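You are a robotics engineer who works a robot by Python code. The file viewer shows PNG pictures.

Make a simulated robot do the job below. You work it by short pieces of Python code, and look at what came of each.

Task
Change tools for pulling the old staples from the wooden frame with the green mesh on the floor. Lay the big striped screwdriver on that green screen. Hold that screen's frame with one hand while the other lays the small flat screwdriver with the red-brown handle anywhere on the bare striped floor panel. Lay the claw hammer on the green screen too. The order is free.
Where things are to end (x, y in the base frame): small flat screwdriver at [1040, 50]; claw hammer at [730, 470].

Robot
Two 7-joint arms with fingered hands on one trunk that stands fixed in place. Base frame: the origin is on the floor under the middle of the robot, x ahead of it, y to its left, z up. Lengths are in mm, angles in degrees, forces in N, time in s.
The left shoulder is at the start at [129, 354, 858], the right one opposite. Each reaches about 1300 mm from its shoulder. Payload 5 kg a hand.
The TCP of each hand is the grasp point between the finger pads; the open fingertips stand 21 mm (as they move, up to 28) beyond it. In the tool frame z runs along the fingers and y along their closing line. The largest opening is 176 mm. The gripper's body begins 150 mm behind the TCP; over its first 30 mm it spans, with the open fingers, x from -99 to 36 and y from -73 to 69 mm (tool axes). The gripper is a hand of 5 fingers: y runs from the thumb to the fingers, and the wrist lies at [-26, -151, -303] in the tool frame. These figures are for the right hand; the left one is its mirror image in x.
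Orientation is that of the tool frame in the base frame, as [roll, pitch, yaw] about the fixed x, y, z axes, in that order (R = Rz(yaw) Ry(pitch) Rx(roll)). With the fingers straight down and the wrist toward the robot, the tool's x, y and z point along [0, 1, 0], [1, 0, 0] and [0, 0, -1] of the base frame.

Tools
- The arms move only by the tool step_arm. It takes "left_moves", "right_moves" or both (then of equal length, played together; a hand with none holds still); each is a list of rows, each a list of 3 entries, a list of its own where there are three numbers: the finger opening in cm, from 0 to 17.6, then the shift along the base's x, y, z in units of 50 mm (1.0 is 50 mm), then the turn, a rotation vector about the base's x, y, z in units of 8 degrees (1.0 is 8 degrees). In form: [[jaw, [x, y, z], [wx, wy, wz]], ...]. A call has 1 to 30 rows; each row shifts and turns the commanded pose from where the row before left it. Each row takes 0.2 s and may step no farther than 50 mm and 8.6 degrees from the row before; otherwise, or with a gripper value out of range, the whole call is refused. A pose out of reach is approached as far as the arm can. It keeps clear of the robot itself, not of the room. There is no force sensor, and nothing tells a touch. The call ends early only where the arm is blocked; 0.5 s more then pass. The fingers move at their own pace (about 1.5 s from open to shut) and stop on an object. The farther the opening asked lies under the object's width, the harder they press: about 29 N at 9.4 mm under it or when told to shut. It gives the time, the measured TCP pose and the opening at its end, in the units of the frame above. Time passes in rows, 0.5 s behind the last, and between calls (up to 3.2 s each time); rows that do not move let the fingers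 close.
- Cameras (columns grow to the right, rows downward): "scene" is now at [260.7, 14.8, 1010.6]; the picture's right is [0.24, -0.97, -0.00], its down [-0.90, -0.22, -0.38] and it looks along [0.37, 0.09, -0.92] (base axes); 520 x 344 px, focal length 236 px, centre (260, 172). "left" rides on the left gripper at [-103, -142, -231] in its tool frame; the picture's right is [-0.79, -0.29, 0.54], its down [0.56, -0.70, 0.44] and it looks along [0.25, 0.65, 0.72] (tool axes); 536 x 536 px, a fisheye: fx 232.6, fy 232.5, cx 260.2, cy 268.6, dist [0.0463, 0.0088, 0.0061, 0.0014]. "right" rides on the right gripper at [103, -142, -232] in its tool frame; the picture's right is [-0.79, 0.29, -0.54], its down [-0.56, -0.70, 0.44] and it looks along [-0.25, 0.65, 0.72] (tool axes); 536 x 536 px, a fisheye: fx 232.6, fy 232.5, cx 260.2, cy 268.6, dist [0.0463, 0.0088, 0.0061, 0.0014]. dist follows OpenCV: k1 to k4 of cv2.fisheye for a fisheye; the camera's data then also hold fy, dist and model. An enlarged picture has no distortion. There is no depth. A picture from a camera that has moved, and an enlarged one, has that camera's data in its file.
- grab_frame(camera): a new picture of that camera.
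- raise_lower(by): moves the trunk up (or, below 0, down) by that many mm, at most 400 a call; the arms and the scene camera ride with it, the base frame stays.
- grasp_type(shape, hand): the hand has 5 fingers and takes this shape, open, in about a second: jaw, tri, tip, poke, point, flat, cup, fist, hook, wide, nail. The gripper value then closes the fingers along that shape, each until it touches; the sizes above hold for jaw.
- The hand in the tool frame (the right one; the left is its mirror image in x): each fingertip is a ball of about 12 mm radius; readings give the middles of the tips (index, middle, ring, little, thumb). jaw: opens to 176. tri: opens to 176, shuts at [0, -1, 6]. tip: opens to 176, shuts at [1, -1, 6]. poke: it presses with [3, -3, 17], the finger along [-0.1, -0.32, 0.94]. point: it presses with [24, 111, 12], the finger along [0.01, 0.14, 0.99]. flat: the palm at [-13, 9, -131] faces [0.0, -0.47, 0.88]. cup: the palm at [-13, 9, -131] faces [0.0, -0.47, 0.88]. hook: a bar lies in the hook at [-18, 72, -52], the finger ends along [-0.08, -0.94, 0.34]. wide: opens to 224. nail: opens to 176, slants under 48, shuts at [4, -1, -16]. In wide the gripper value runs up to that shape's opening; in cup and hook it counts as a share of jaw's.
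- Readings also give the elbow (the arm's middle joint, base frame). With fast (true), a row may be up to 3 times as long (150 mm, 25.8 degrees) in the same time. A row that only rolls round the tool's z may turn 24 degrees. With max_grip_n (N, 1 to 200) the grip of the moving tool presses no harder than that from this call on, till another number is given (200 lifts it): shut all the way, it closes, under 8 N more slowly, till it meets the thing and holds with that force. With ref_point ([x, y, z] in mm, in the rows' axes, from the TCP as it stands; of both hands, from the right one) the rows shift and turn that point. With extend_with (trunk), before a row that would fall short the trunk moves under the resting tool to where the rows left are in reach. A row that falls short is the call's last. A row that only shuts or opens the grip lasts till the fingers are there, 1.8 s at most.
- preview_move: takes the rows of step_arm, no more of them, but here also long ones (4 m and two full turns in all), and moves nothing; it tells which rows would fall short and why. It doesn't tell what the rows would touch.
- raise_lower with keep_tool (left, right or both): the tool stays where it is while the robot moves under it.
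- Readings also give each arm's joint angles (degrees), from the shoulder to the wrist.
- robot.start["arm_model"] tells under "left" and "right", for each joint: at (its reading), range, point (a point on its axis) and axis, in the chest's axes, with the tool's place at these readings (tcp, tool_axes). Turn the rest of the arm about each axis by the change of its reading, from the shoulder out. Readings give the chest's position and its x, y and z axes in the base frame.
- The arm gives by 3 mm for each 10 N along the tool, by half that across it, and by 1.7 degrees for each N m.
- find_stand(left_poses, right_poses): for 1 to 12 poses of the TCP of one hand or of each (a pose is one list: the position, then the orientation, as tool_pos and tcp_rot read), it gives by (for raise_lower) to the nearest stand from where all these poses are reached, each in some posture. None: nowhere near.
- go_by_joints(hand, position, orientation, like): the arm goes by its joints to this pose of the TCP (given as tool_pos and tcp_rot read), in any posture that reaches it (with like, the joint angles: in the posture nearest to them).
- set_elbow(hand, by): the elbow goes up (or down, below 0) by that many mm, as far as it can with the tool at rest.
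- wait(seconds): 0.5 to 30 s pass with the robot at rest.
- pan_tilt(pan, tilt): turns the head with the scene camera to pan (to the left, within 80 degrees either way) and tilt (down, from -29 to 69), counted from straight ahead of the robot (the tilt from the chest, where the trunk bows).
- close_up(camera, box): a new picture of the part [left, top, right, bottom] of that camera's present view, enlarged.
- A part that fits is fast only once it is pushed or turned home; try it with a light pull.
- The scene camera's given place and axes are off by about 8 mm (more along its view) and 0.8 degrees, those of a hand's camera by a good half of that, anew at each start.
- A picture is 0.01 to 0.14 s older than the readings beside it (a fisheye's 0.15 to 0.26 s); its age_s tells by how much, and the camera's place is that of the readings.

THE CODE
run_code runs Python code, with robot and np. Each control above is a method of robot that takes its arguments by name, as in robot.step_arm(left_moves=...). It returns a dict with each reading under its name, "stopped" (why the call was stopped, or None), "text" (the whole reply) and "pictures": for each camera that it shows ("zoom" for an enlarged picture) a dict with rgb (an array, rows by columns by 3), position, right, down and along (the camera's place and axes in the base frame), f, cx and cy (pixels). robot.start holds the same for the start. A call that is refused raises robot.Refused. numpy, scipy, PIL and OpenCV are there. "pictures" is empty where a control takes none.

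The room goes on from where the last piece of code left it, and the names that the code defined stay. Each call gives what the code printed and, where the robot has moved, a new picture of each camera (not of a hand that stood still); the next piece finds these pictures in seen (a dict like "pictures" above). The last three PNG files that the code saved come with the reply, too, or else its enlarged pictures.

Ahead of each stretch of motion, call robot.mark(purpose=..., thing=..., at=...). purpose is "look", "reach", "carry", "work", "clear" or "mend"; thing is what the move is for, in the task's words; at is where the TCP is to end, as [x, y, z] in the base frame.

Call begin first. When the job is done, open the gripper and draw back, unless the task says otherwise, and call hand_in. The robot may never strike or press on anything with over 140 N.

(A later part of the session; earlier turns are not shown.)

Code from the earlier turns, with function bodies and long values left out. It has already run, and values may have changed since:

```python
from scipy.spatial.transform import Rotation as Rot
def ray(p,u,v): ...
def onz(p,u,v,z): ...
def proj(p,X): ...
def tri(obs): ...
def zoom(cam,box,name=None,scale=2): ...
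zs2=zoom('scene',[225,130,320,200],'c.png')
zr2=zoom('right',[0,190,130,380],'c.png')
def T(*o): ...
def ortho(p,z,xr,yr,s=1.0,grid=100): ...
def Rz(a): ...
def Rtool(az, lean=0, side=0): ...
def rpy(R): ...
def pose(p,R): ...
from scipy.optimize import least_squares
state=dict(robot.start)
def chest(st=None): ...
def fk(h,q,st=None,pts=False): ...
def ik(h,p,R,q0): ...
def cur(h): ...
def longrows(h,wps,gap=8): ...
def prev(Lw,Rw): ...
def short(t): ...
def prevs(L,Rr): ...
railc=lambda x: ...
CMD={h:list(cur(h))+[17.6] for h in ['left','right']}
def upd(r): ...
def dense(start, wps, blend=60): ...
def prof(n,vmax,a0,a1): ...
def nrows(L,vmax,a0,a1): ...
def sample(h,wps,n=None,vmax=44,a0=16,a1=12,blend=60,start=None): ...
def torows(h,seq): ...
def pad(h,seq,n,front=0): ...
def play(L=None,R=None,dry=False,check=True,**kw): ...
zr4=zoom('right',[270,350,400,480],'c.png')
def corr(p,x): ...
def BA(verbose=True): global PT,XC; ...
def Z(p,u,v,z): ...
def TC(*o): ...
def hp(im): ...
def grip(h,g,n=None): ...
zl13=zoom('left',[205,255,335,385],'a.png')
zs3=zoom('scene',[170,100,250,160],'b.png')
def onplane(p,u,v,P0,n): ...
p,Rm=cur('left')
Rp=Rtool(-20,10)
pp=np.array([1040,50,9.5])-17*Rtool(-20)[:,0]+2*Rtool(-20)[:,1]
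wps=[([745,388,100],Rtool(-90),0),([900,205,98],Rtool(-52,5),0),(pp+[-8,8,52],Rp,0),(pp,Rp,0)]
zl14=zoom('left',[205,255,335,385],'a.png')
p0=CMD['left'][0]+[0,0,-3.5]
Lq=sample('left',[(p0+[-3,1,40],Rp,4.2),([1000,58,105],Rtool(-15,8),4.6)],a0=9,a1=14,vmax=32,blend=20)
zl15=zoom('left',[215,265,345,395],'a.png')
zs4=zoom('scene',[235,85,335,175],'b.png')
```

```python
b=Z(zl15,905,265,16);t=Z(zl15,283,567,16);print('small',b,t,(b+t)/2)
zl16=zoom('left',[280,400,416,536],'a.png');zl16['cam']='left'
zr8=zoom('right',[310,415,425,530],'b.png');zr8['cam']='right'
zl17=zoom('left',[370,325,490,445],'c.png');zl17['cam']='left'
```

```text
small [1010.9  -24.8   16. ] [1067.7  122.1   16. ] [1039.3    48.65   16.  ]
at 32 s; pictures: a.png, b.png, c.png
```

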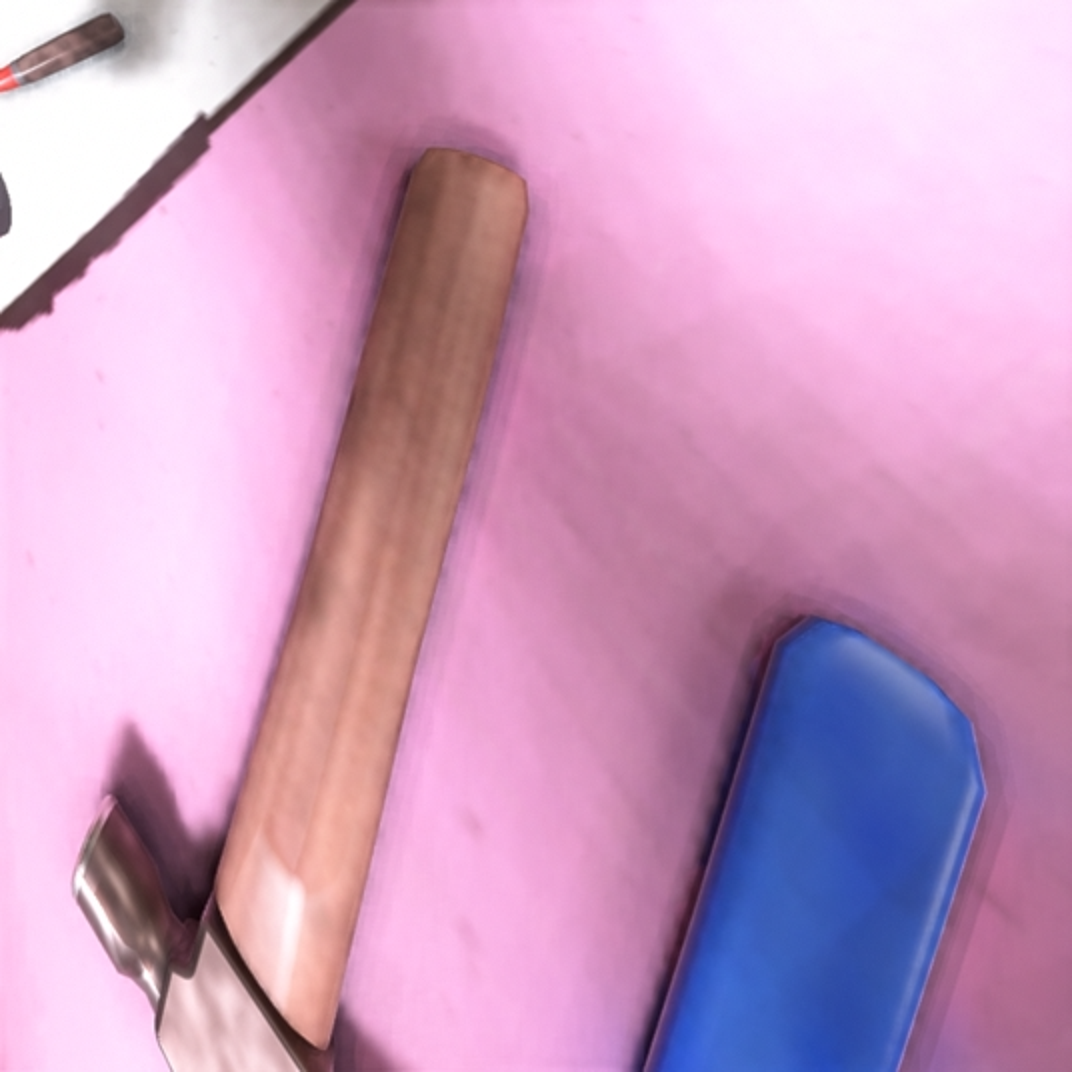

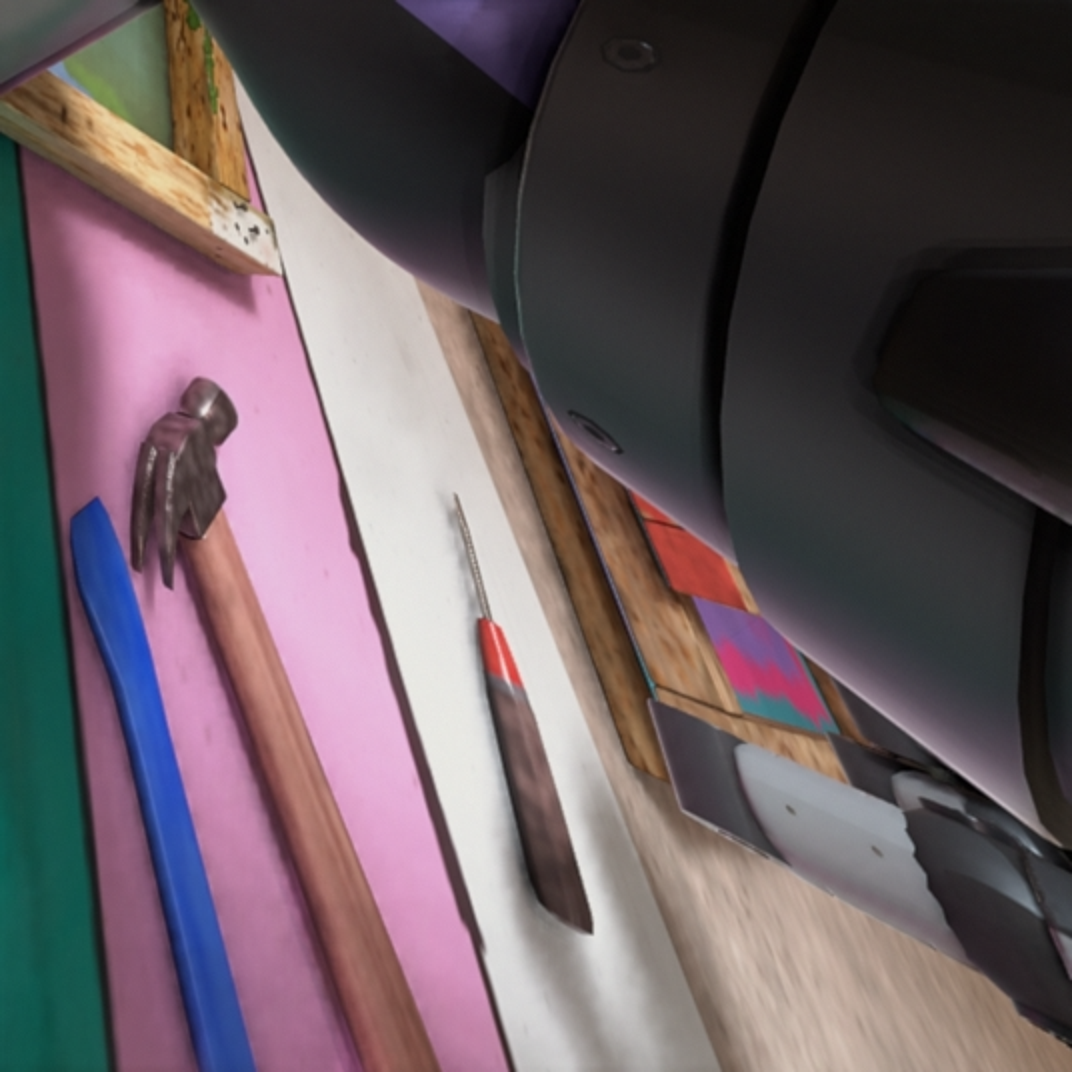

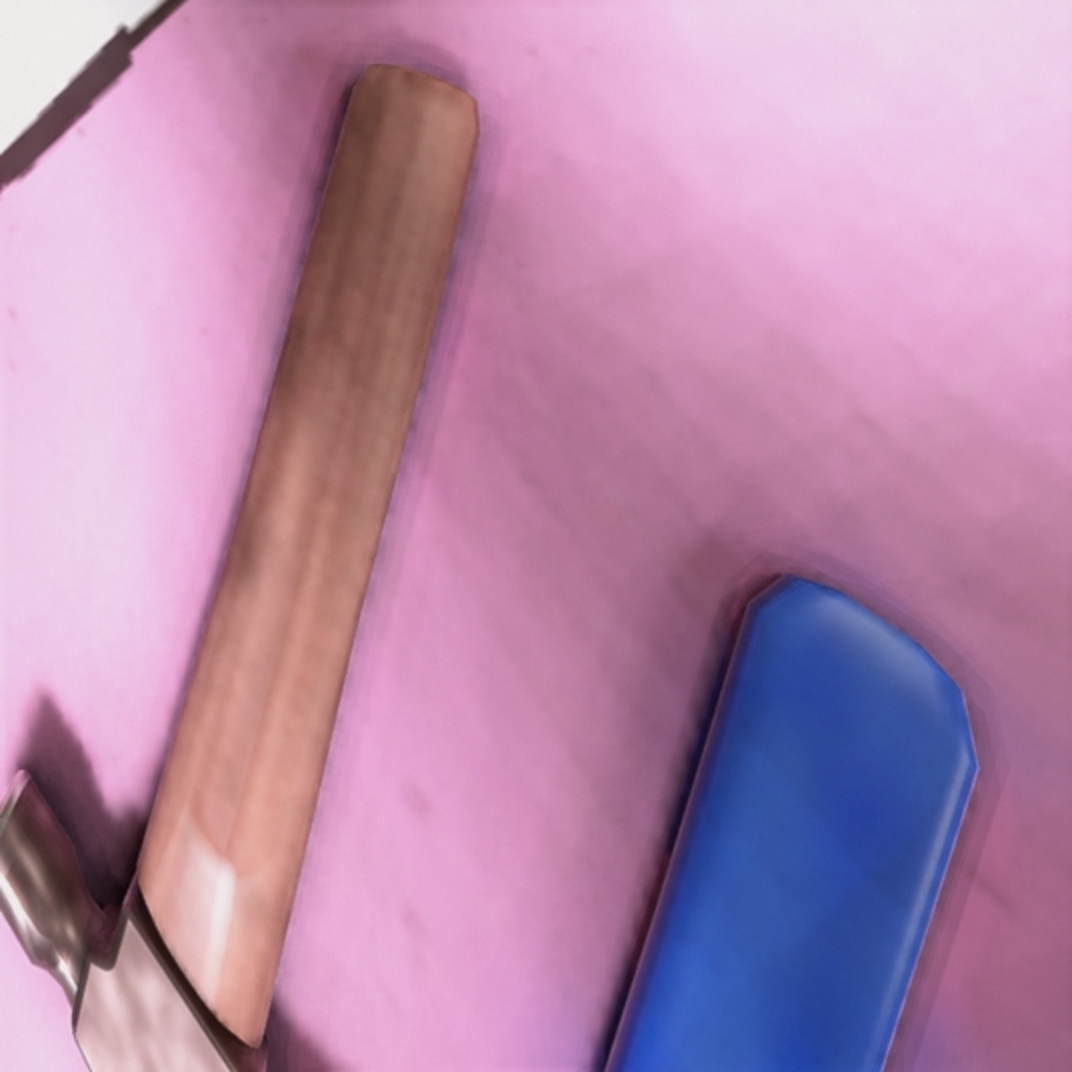

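```python
from scipy.ndimage import map_coordinates,gaussian_filter1d
zs4['cam']='scene'
def edges(p,A,B,ss,half=24,chan=lambda im:(im[...,2]-im[...,1])/(im.sum(-1)+30)):
    q=corr(p,XC);C=chan(p['rgb'].astype(float));d=(B-A)/np.linalg.norm(B-A);out=[]
    for s in ss:
        X=A+d*s;v=X-q['position'];n=np.cross(d,v);n/=np.linalg.norm(n)
        t=np.arange(-half,half,0.1);uv=proj(q,X+t[:,None]*n)
        if uv.min()<1 or uv[:,0].max()>C.shape[1]-2 or uv[:,1].max()>C.shape[0]-2: continue
        pr=gaussian_filter1d(map_coordinates(C,[uv[:,1],uv[:,0]],order=1),4);g=np.gradient(pr)
        i0=np.argmin(np.where(t<-5,g,0));i1=np.argmax(np.where(t>5,g,0))
        out+=[(p,uv[i0],s,t[i0]),(p,uv[i1],s,t[i1])]
    return out
A=np.array([762.,144,20]);B=np.array([853.,-78,18])
E=[]
for nm in ['zl16','zr8','zr4','zr1','zs2','zlA','zl2']:
    e=edges(globals()[nm],A,B,[25,40,55,70,100,130,160,190]);E+=e
    print(nm,[(x[2],round(x[3],1)) for x in e])
def fitcyl(E,A,B,x0=(0,0,0,0,14,11,14,11)):
    d=(B-A);L=np.linalg.norm(d);d=d/L;h=np.cross([0,0,1],d);h/=np.linalg.norm(h);v=np.cross(d,h)
    rs=[ray(corr(p,XC),*uv)+(s,) for p,uv,s,t in E]
    def f(x):
        A1=A+h*x[0]+v*x[1];B1=B+h*x[2]+v*x[3];d1=(B1-A1)/np.linalg.norm(B1-A1);r=[]
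        for o,dd,s in rs:
            n=np.cross(d1,dd);n/=np.linalg.norm(n);k=s/L
            a=x[4]*(1-k)+x[6]*k;b=x[5]*(1-k)+x[7]*k
            r.append(abs(n@(o-A1))-np.hypot(a*(n@h),b*(n@v)))
        return np.array(r)
    s=least_squares(f,x0,loss='cauchy',f_scale=0.7);x=s.x
    print('A',(A+h*x[0]+v*x[1]).round(1),'B',(B+h*x[2]+v*x[3]).round(1),'semi',x[4:].round(1),'res',np.median(abs(s.fun)).round(2))
    return A+h*x[0]+v*x[1],B+h*x[2]+v*x[3]
HA,HB=fitcyl(E,A,B)
print('eye corners',TC((zr4,460,716),(zr2,763,897),(zl16,209,919)),TC((zr4,412,778),(zr2,719,1000)))
print('end',Z(zl16,478,158,20),Z(zs2,879,130,20),'head top',Z(zr2,612,960,33),Z(zr2,675,803,22))
```

```text
zl16 [(25, np.float64(-16.0)), (25, np.float64(12.4)), (40, np.float64(-16.0)), (40, np.float64(12.5)), (55, np.float64(-16.0)), (55, np.float64(12.4)), (70, np.float64(-15.8)), (70, np.float64(12.5)), (100, np.float64(-16.2)), (100, np.float64(12.8)), (130, np.float64(-16.9)), (130, np.float64(13.2)), (160, np.float64(-17.5)), (160, np.float64(14.5)), (190, np.float64(-17.4)), (190, np.float64(14.9))]
zr8 [(25, np.float64(-16.1)), (25, np.float64(7.7)), (40, np.float64(-16.3)), (40, np.float64(7.8)), (55, np.float64(-16.0)), (55, np.float64(8.0)), (70, np.float64(-15.5)), (70, np.float64(8.0)), (100, np.float64(-15.5)), (100, np.float64(8.8)), (130, np.float64(-16.3)), (130, np.float64(9.5)), (160, np.float64(-16.7)), (160, np.float64(10.5))]
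zr4 [(25, np.float64(-16.1)), (25, np.float64(9.3)), (40, np.float64(-15.7)), (40, np.float64(9.5)), (55, np.float64(-15.8)), (55, np.float64(9.7))]
zr1 [(25, np.float64(-15.7)), (25, np.float64(12.3)), (40, np.float64(-15.4)), (40, np.float64(12.4)), (55, np.float64(-15.4)), (55, np.float64(12.2)), (70, np.float64(-15.5)), (70, np.float64(11.9)), (100, np.float64(-15.5)), (100, np.float64(12.3)), (130, np.float64(-16.1)), (130, np.float64(12.7)), (160, np.float64(-16.5)), (160, np.float64(14.4)), (190, np.float64(-16.1)), (190, np.float64(14.1))]
zs2 [(25, np.float64(-16.3)), (25, np.float64(10.2)), (40, np.float64(-16.2)), (40, np.float64(10.6)), (55, np.float64(-16.0)), (55, np.float64(10.6)), (70, np.float64(-16.2)), (70, np.float64(10.5)), (100, np.float64(-16.3)), (100, np.float64(10.9)), (130, np.float64(-16.2)), (130, np.float64(11.7)), (160, np.float64(-16.5)), (160, np.float64(12.6)), (190, np.float64(-16.5)), (190, np.float64(13.4))]
zlA [(25, np.float64(-15.3)), (25, np.float64(11.1)), (40, np.float64(-15.7)), (40, np.float64(11.0)), (55, np.float64(-15.3)), (55, np.float64(10.7)), (70, np.float64(-15.1)), (70, np.float64(10.9)), (100, np.float64(-15.5)), (100, np.float64(11.5)), (130, np.float64(-15.3)), (130, np.float64(12.2)), (160, np.float64(-15.8)), (160, np.float64(13.1))]
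zl2 [(25, np.float64(-15.3)), (25, np.float64(10.9)), (40, np.float64(-15.6)), (40, np.float64(11.0)), (55, np.float64(-15.2)), (55, np.float64(10.5)), (70, np.float64(-15.1)), (70, np.float64(10.9)), (100, np.float64(-15.2)), (100, np.float64(11.3)), (130, np.float64(-15.7)), (130, np.float64(12.0)), (160, np.float64(-15.4)), (160, np.float64(12.8)), (190, np.float64(-15.7)), (190, np.float64(13.1))]
A [760.5 143.4  16.1] B [852.1 -78.4  17.3] semi [13.5 10.3 16.  10.6] res 0.39
eye corners (array([770.9, 152. ,  27.3]), [0.6, 1.6, 1.3]) (array([744.1, 140.6,  28.4]), [0.5, 0.5])
end [850.9 -78.5  20. ] [849.3 -78.5  20. ] head top [744.7 172.9  33. ] [786.4 195.1  22. ]
at 32 s; pictures: none, as the robot has not moved
```

```python
# thumb knuckle in the tool frame, from the stills taken while the small screwdriver hung
pz=np.array([737.7,398.1,54.2]);Rz_=Rot.from_euler('xyz',[180,-0.1,-2.6],degrees=True).as_matrix()
X,e=TC((zl13,557,785),(zs3,293,396));print('knuckle disc',(Rz_.T@(X-pz)).round(1),e)
X,e=TC((zl13,455,560),(zs3,405,422));print('ball',(Rz_.T@(X-pz)).round(1),e)
q=corr(zl13,XC)
for xx in (-16,-14,-12):
    P0=pz+Rz_@np.array([xx,0,0])
    print(xx,[(Rz_.T@(onplane(zl13,u,v,P0,Rz_[:,0])-pz)).round(1) for u,v in [(557,785),(612,860),(600,905),(585,760),(530,668),(545,880)]])
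# blue tool
bl=lambda im:(im[...,0]-im[...,2]*0.6-im[...,1]*0.4)/(im.sum(-1)+30)
A=np.array([690.,151,12]);B=np.array([738.,-33,12]);E=[]
for nm in ['zl16','zr8','zr4','zr1','zs2','zlA']:
    e=edges(globals()[nm],A,B,[70,90,110,130,150,170],half=19,chan=bl);E+=e
    print(nm,[(x[2],round(float(x[3]),1)) for x in e])
fitcyl(E,A,B,(0,0,0,0,11,4,11,4))
```

```text
knuckle disc [-11.  -59.5 -29. ] [1.2, 1.2]
ball [ -2.5 -18.4 -16.2] [0.2, 0.2]
-16 [array([-16. , -62.9, -37.3]), array([-16. , -71. , -29.4]), array([-16. , -77.2, -36.9]), array([-16. , -57.9, -26.9]), array([-16. , -46.7, -33.4]), array([-16. , -75.7, -48.5])]
-14 [array([-14. , -61.2, -32.9]), array([-14. , -69.5, -24.9]), array([-14. , -75.8, -32.5]), array([-14. , -56.1, -22.2]), array([-14. , -44.6, -28.9]), array([-14. , -74.3, -44.4])]
-12 [array([-12. , -59.5, -28.5]), array([-12. , -67.9, -20.3]), array([-12. , -74.4, -28.2]), array([-12. , -54.3, -17.6]), array([-12. , -42.6, -24.5]), array([-12. , -72.9, -40.3])]
zl16 [(150, -11.1), (150, 12.2), (170, -11.5), (170, 12.9)]
zr8 [(70, -10.1), (70, 7.1), (90, -10.4), (90, 7.4), (110, -10.8), (110, 7.5), (130, -11.1), (130, 7.6)]
zr4 []
zr1 [(70, -9.1), (70, 11.7), (90, -9.2), (90, 12.1), (110, -9.3), (110, 12.4), (130, -9.7), (130, 12.8), (150, -10.0), (150, 13.2), (170, -10.4), (170, 13.4)]
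zs2 [(70, -9.4), (70, 10.3), (90, -9.7), (90, 10.6), (110, -10.0), (110, 10.9), (130, -10.3), (130, 11.2), (150, -10.7), (150, 11.7), (170, -11.1), (170, 11.8)]
zlA [(70, -9.5), (70, 10.9), (90, -9.6), (90, 10.9), (110, -10.0), (110, 11.2), (130, -10.2), (130, 12.0), (150, -10.7), (150, 12.4), (170, -10.9), (170, 12.6)]
A [691.4 151.4   7.9] B [739.  -32.7  11.7] semi [ 9.4  3.6 12.2 11.7] res 0.29
at 32 s; pictures: none, as the robot has not moved
```

```python
hd=(HB-HA);hd[2]=0;hd/=np.linalg.norm(hd);azh=np.degrees(np.arctan2(hd[1],hd[0]))+90;print(azh,hd)
Rh=Rtool(azh);gs=80
gp=HA+hd*gs;tcp=gp-Rh@np.array([-3.5,-0.5,0]);print(gp,tcp)
robot.mark(purpose='clear',thing='frame of the green screen',at=[600,-250,160])
r=grip('right',5.8)
g0=CMD['right'][0]
Rq=sample('right',[(g0+[3,-3,75],Rtool(72),6.4),([575,100,135],Rtool(45),7.0),([600,-250,160],Rtool(25),7.0)],blend=[35,120],a0=12,a1=14)
Lq=sample('left',[(np.r_[tcp[:2]+[25,0],95],Rtool(azh-4,1),4.4),(np.r_[tcp[:2],55],Rh,4.4)],blend=35,a0=12,a1=8)
Lq=pad('left',Lq,0,front=len(Rq)-len(Lq)+3)
robot.mark(purpose='reach',thing='claw hammer',at=[float(tcp[0]),float(tcp[1]),3])
r=play(Lq,Rq)
```

```text
22.448756382447655 [ 0.38185699 -0.92422142  0.        ]
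[791.02119133  69.47126936  16.1076248 ] [790.14680258  72.89697284  16.1076248 ]
right stopped None [529.5 360.   34.3] [179.8, -0.1, 163.7] err [1.  0.  1.3] gap 56.1 [[10.6, 40.5, 6.7], [-19.0, 40.5, 6.5], [-48.2, 42.5, 0.8], [-73.9, 44.4, -21.9], [0.3, -42.9, 5.4]]
22 rows; stopped: None clock 38.9
left [788.4  71.9  56.5] [-180.0, 0.0, 112.6] err [-1.7 -1.   1.5] [-0.   0.   0.2] gap 45.5 elbow [291.6, 345.5, 384.8]
   tips [[822.0, 82.0, 71.0], [777.0, 84.0, 140.0], [761.0, 107.0, 153.0], [751.0, 126.0, 165.0], [756.0, 56.0, 74.0]]
right [ 600.6 -249.3  161.5] [-180.0, -0.1, 114.9] err [0.6 0.7 1.5] [ 0.1  0.  -0.1] gap 68.0 elbow [274.6, -745.1, 579.4]
   tips [[639.0, -219.0, 155.0], [651.0, -247.0, 155.0], [665.0, -273.0, 161.0], [679.0, -295.0, 182.0], [557.0, -269.0, 157.0]]
at 39 s; pictures: scene, right, left
```

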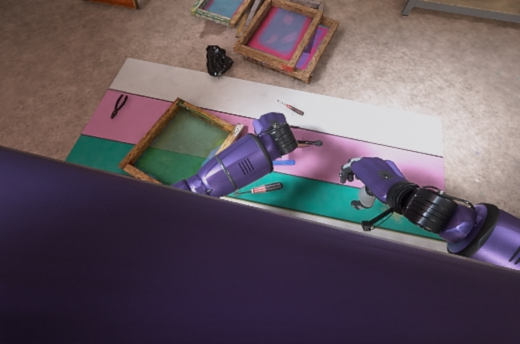

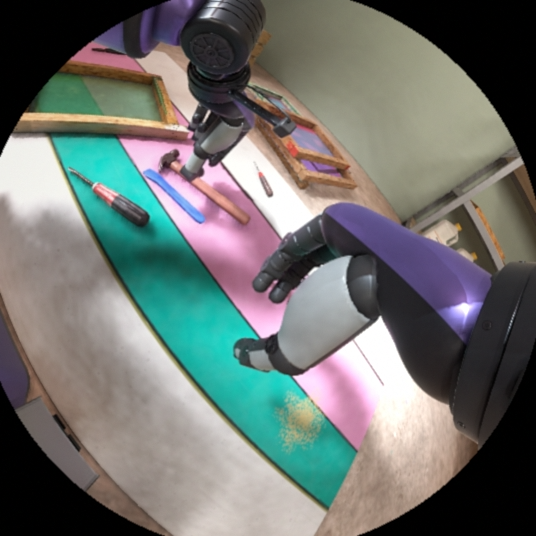

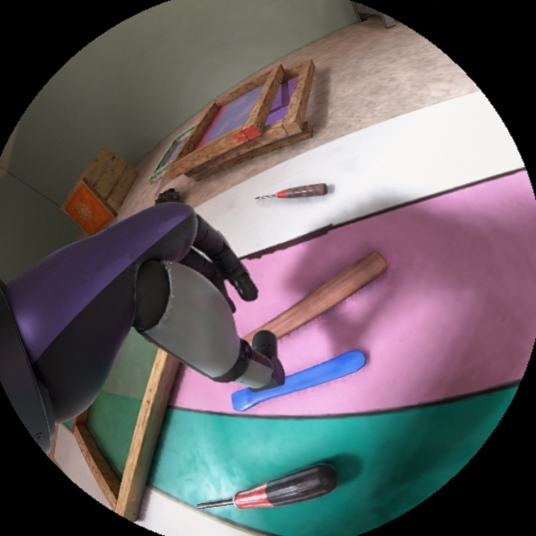

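```python
zl18=zoom('left',[220,240,400,420],'a.png');zl18['cam']='left'
e=edges(zl18,HA,HB,[100,115,130,160,190,215]);print([(x[2],round(float(x[3]),1)) for x in e])
zr9=zoom('right',[130,110,260,240],'b.png');zr9['cam']='right'
e=edges(zr9,HA,HB,[130,160,190,215]);print([(x[2],round(float(x[3]),1)) for x in e])
zs5=zoom('scene',[110,85,260,200],'c.png');zs5['cam']='scene'
```

```text
[(100, -14.1), (100, 14.2), (115, -14.3), (115, 14.5), (130, -14.6), (130, 15.1), (160, -15.0), (160, 16.3), (190, -15.0), (190, 16.8), (215, -15.0), (215, 17.2)]
[(130, -11.5), (130, 14.9), (160, -12.1), (160, 15.7), (190, -12.6), (190, 15.9), (215, -13.0), (215, 15.7)]
at 39 s; pictures: a.png, b.png, c.png
```

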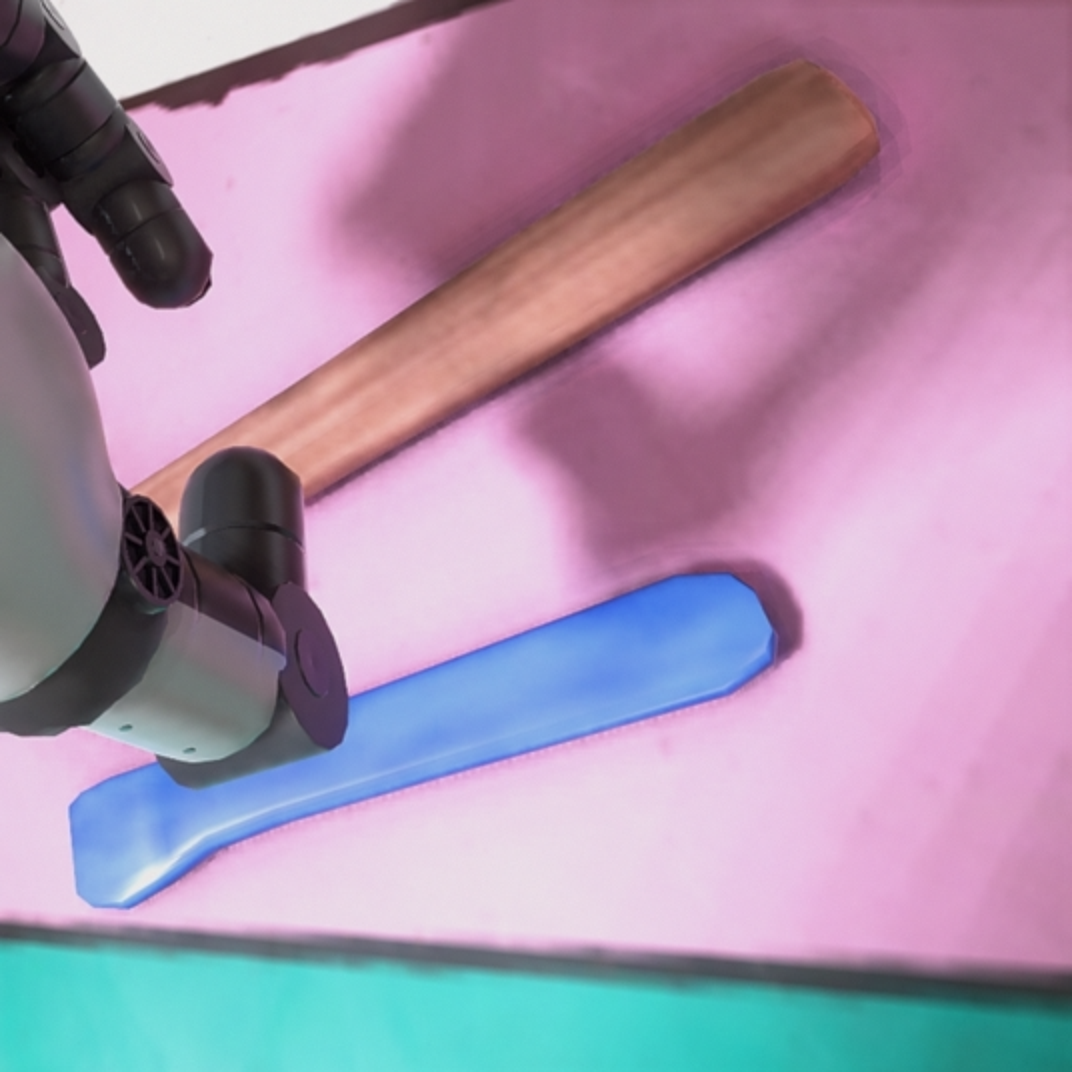

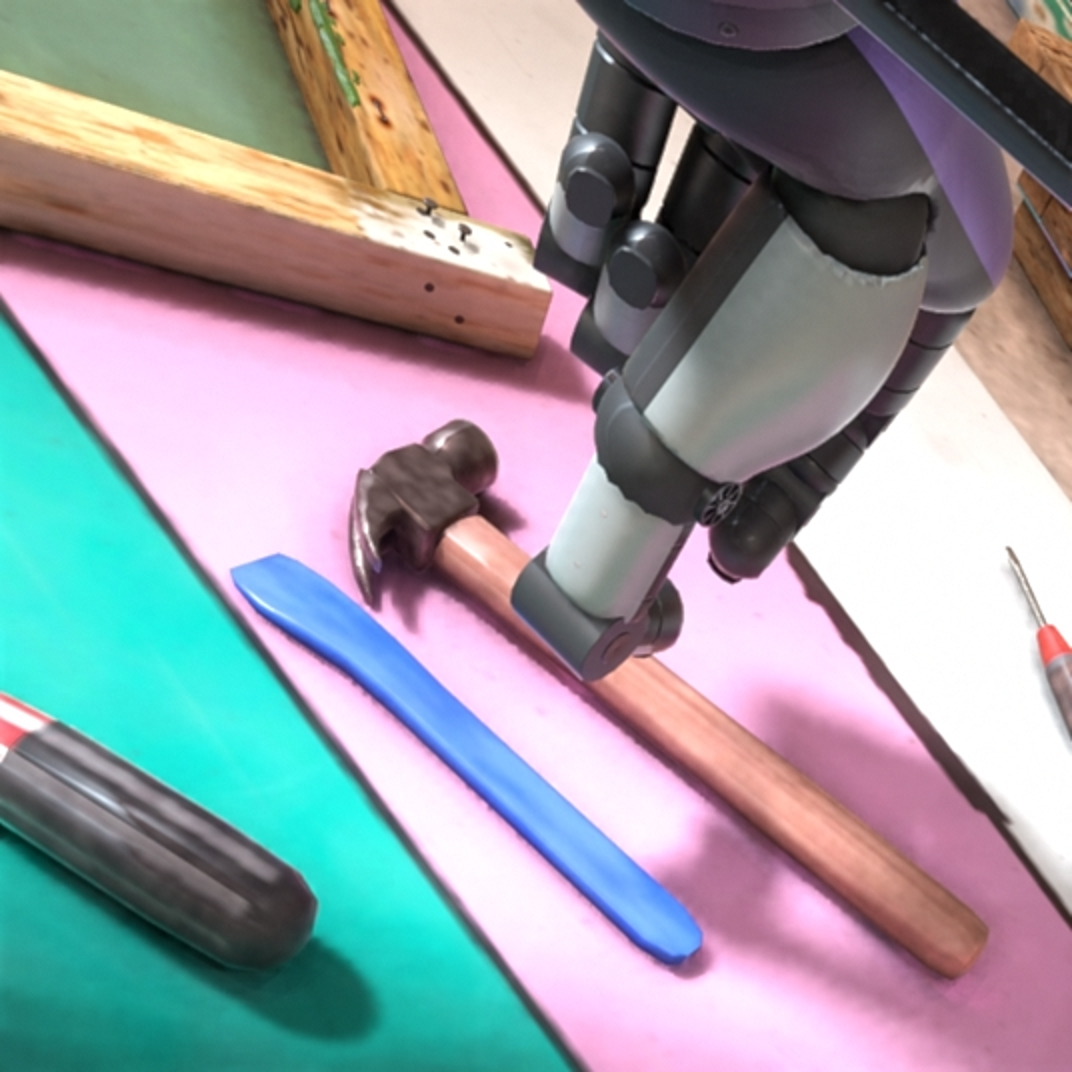

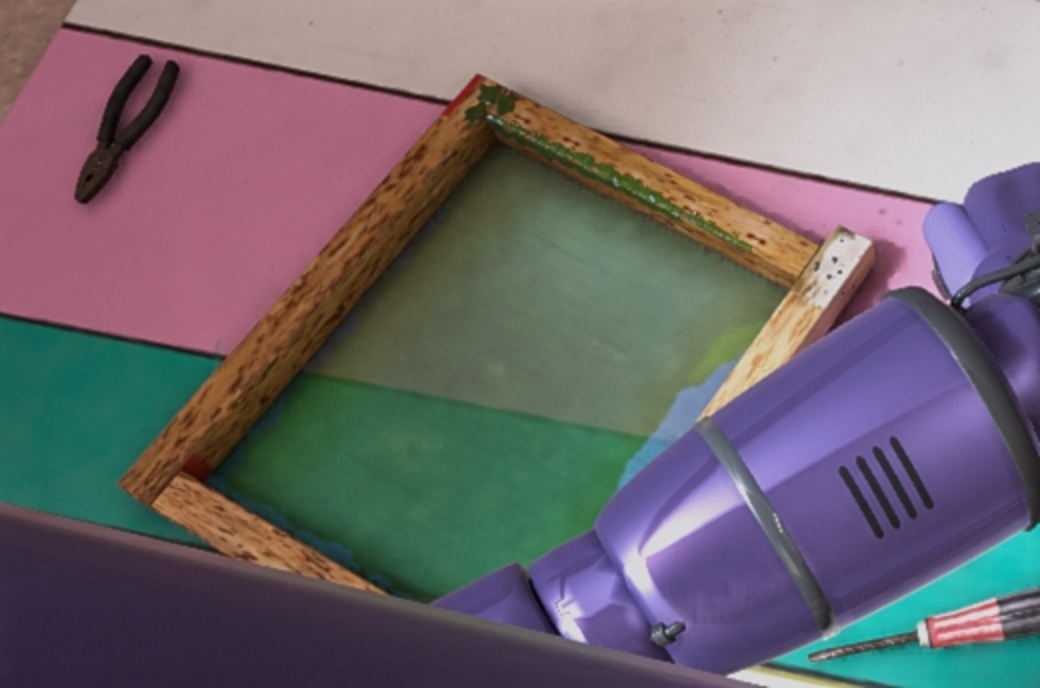

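```python
Rh=Rtool(azh,1)
Lq=sample('left',[(np.r_[tcp[:2]+[1.2,0.7],-1.0],Rh,4.0)],a0=11,a1=5,vmax=22)
r=play(Lq,None)
print(state['left_fingertips'])
zl19=zoom('left',[205,255,335,385],'a.png');zl19['cam']='left'
zr10=zoom('right',[150,135,240,225],'b.png');zr10['cam']='right'
```

```text
6 rows; stopped: None clock 40.3
left [790.8  73.    2.3] [179.1, 0.1, 112.6] err [-0.5 -0.6  3.3] [-0.1  0.1  0.2] gap 40.3 elbow [290.2, 343.4, 383.6]
   tips [[822.0, 83.0, 17.0], [777.0, 84.0, 86.0], [762.0, 108.0, 98.0], [752.0, 127.0, 110.0], [760.0, 57.0, 19.0]]
right [ 600.7 -249.5  161.7] [179.9, -0.1, 114.9] err [0.7 0.5 1.7] [ 0.1 -0.  -0.1] gap 68.0 elbow [274.2, -744.9, 579.0]
   tips [[639.0, -220.0, 155.0], [651.0, -247.0, 155.0], [665.0, -273.0, 161.0], [679.0, -295.0, 183.0], [557.0, -269.0, 157.0]]
[[-3.0, 33.2, -14.0], [15.2, -6.9, -83.4], [43.0, -12.1, -96.3], [64.3, -14.0, -108.1], [-2.9, -33.9, -17.7]]
at 40 s; pictures: scene, left, a.png, b.png
```

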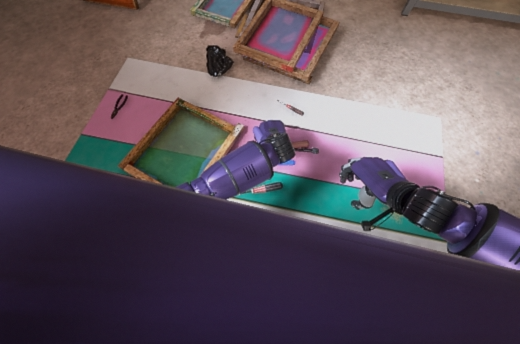

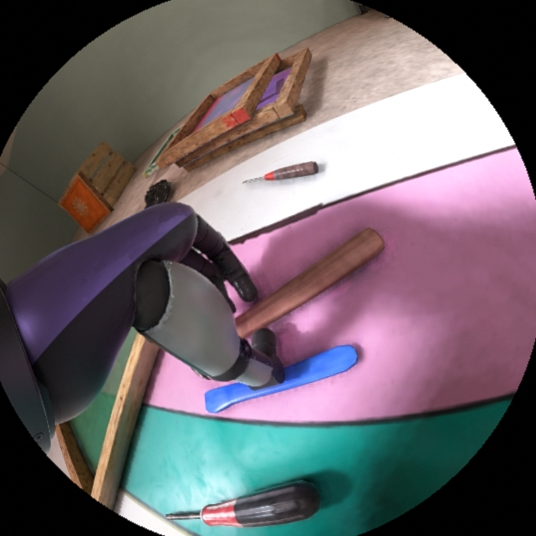

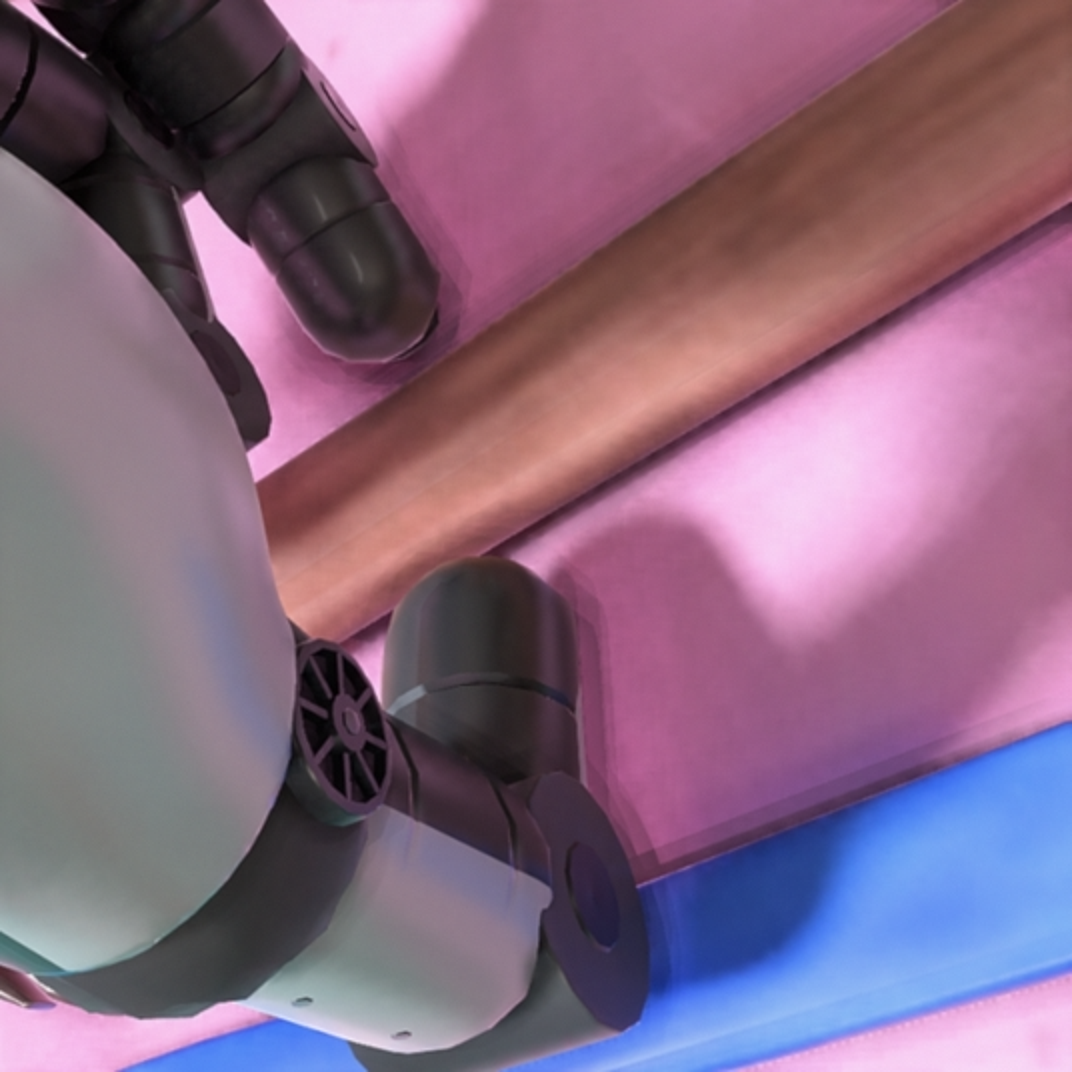

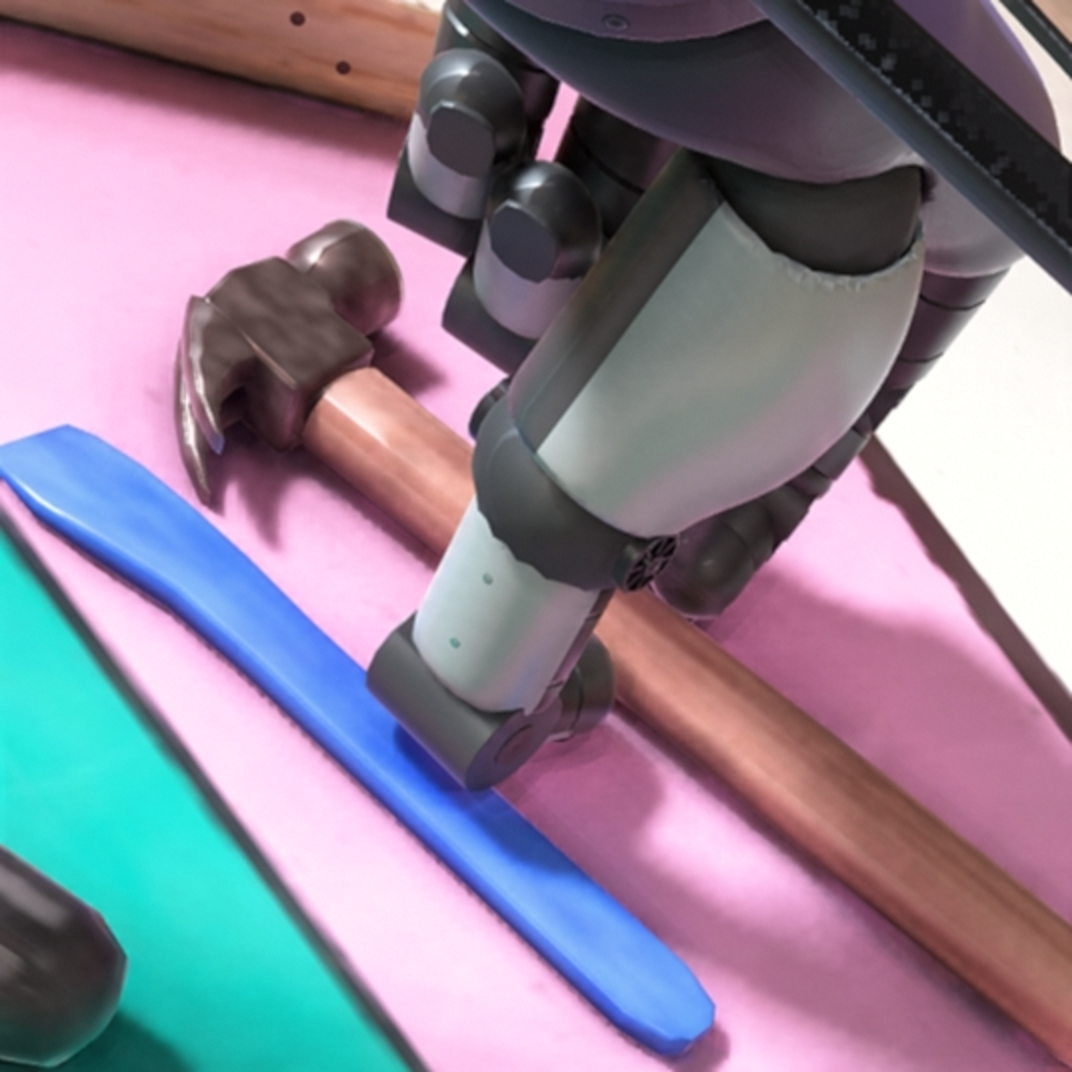

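```python
r=grip('left',0,22)
robot.mark(purpose='carry',thing='claw hammer',at=[722,488,5])
p0=CMD['left'][0]
r=play([(p0+[0,0,d],Rh,0.0) for d in (0,2,5,10,16,22)],None)
print(state['left_fingertips'])
zl20=zoom('left',[205,215,395,405],'a.png');zl20['cam']='left'
zr11=zoom('right',[145,130,260,245],'b.png');zr11['cam']='right'
```

```text
left stopped None [790.3  73.4   1.6] [179.2, 0.2, 112.5] err [-1.  -0.2  2.6] gap 24.4 [[-4.2, 22.6, -16.8], [15.4, -6.1, -93.5], [43.0, -12.0, -105.6], [63.0, -12.3, -116.1], [-3.4, -27.6, -16.8]]
6 rows; stopped: None clock 43.8
left [790.8  74.4  22.6] [179.1, 0.2, 112.5] err [-0.5  0.8  1.6] [-0.2  0.   0.1] gap 21.5 elbow [285.7, 343.2, 385.3]
   tips [[812.0, 79.0, 38.0], [780.0, 86.0, 125.0], [765.0, 113.0, 137.0], [756.0, 130.0, 146.0], [766.0, 61.0, 40.0]]
right [ 600.6 -249.3  161.6] [-180.0, -0.1, 114.9] err [0.6 0.7 1.6] [ 0.1  0.  -0.1] gap 68.0 elbow [273.0, -743.2, 577.0]
   tips [[639.0, -219.0, 155.0], [651.0, -247.0, 155.0], [665.0, -273.0, 161.0], [679.0, -295.0, 182.0], [557.0, -269.0, 157.0]]
[[-4.4, 21.6, -15.2], [15.1, -4.1, -102.8], [44.9, -7.3, -114.8], [64.1, -9.3, -123.8], [-3.0, -28.1, -17.6]]
at 44 s; pictures: scene, left, a.png, b.png
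```

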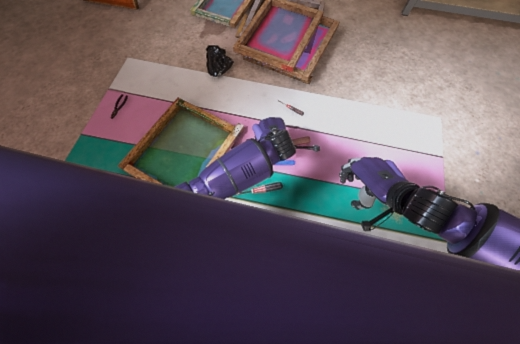

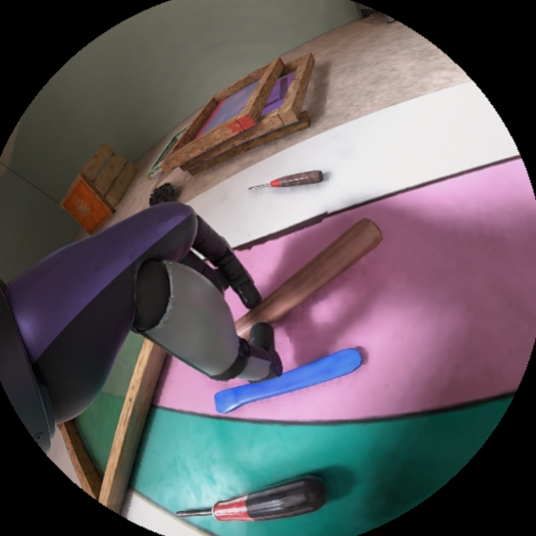

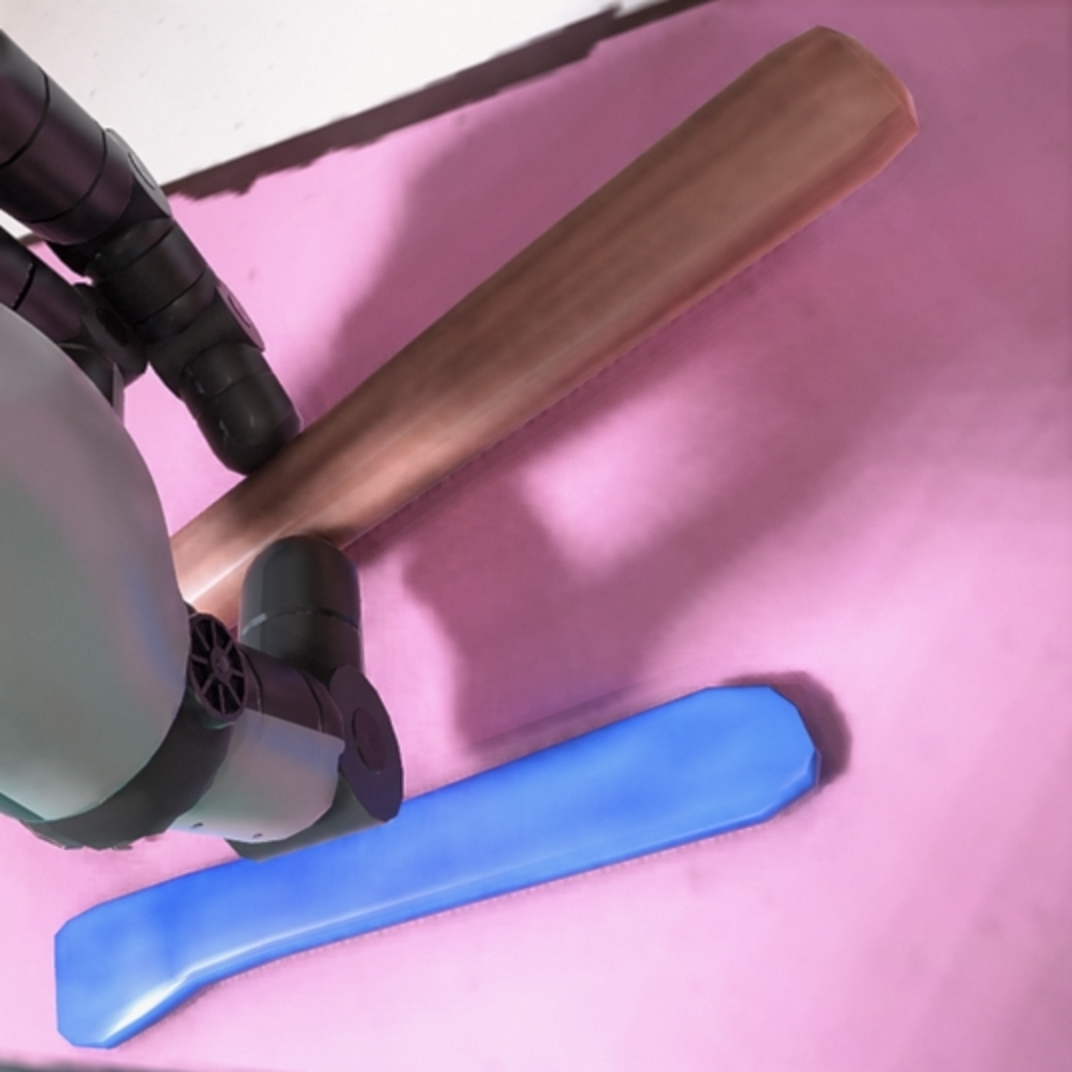

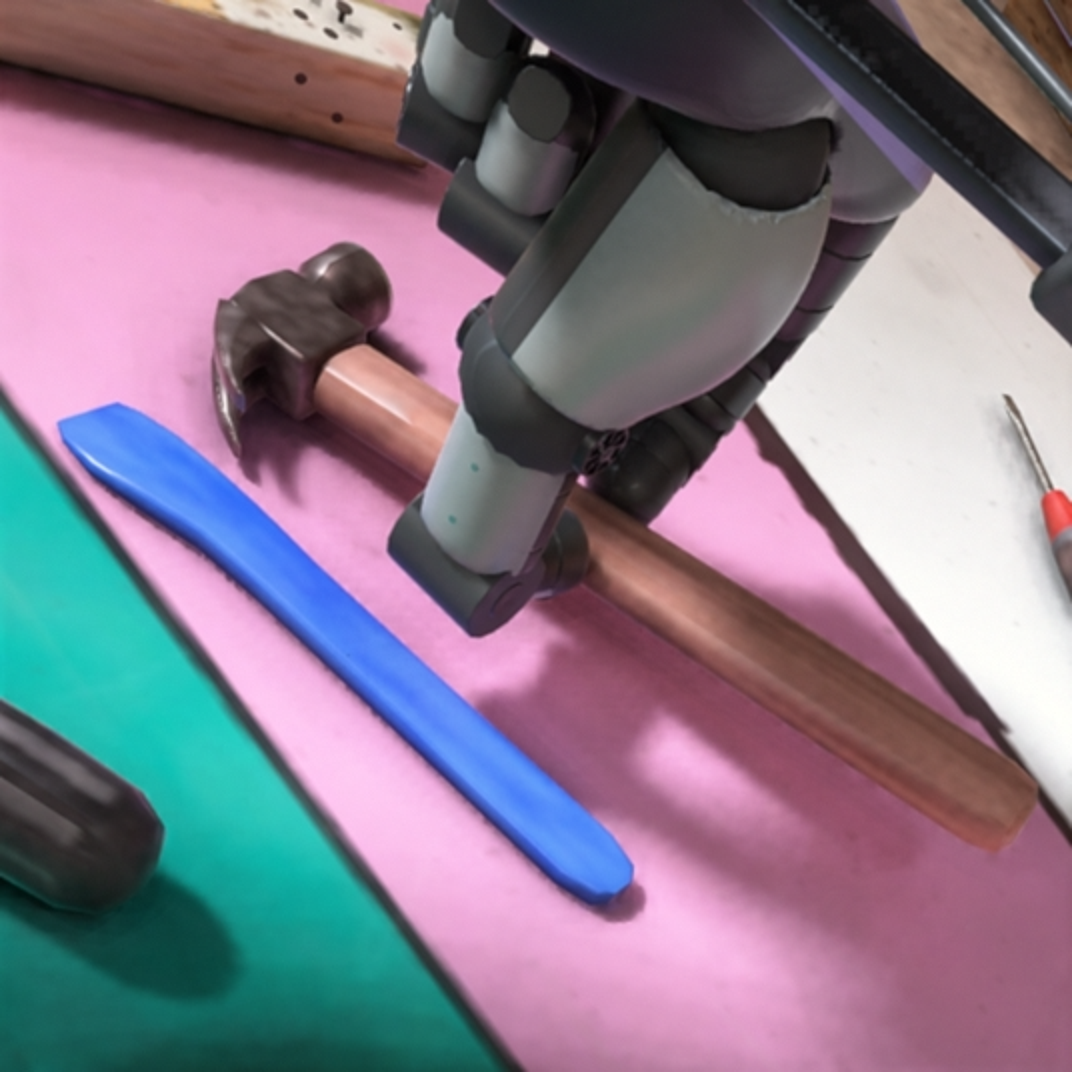

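```python
robot.mark(purpose='mend',thing='claw hammer',at=[766,133,2])
p1=p0+[0,0,2]
r=play([(p0+[0,0,d],Rh,0.0) for d in (16,9,4,2)]+[(p1,Rh,4.2)],None)
zr12=zoom('right',[145,130,260,245],'b.png');zr12['cam']='right'
print('eye',Z(zr9,478,500,27.3),Z(zr9,428,530,28),' now after lift',Z(zr11,367,331,31),Z(zr11,303,358,31))
```

```text
5 rows; stopped: None clock 45.9
left [789.2  73.2   2.9] [179.2, 0.2, 112.5] err [-2.1 -0.4  1.9] [-0.3  0.1  0.1] gap 40.1 elbow [291.4, 342.6, 384.1]
   tips [[819.0, 83.0, 20.0], [776.0, 84.0, 88.0], [761.0, 108.0, 102.0], [750.0, 126.0, 112.0], [757.0, 57.0, 18.0]]
right [ 600.7 -249.4  161.7] [179.9, -0.1, 114.9] err [0.7 0.6 1.7] [ 0.1 -0.  -0.1] gap 68.0 elbow [273.2, -746.1, 580.4]
   tips [[639.0, -219.0, 155.0], [651.0, -247.0, 155.0], [665.0, -273.0, 161.0], [679.0, -295.0, 183.0], [557.0, -269.0, 157.0]]
eye [772.8 152.8  27.3] [743.9 139.7  28. ]  now after lift [773.5 151.7  31. ] [746.3 142.7  31. ]
at 46 s; pictures: scene, left, b.png
```

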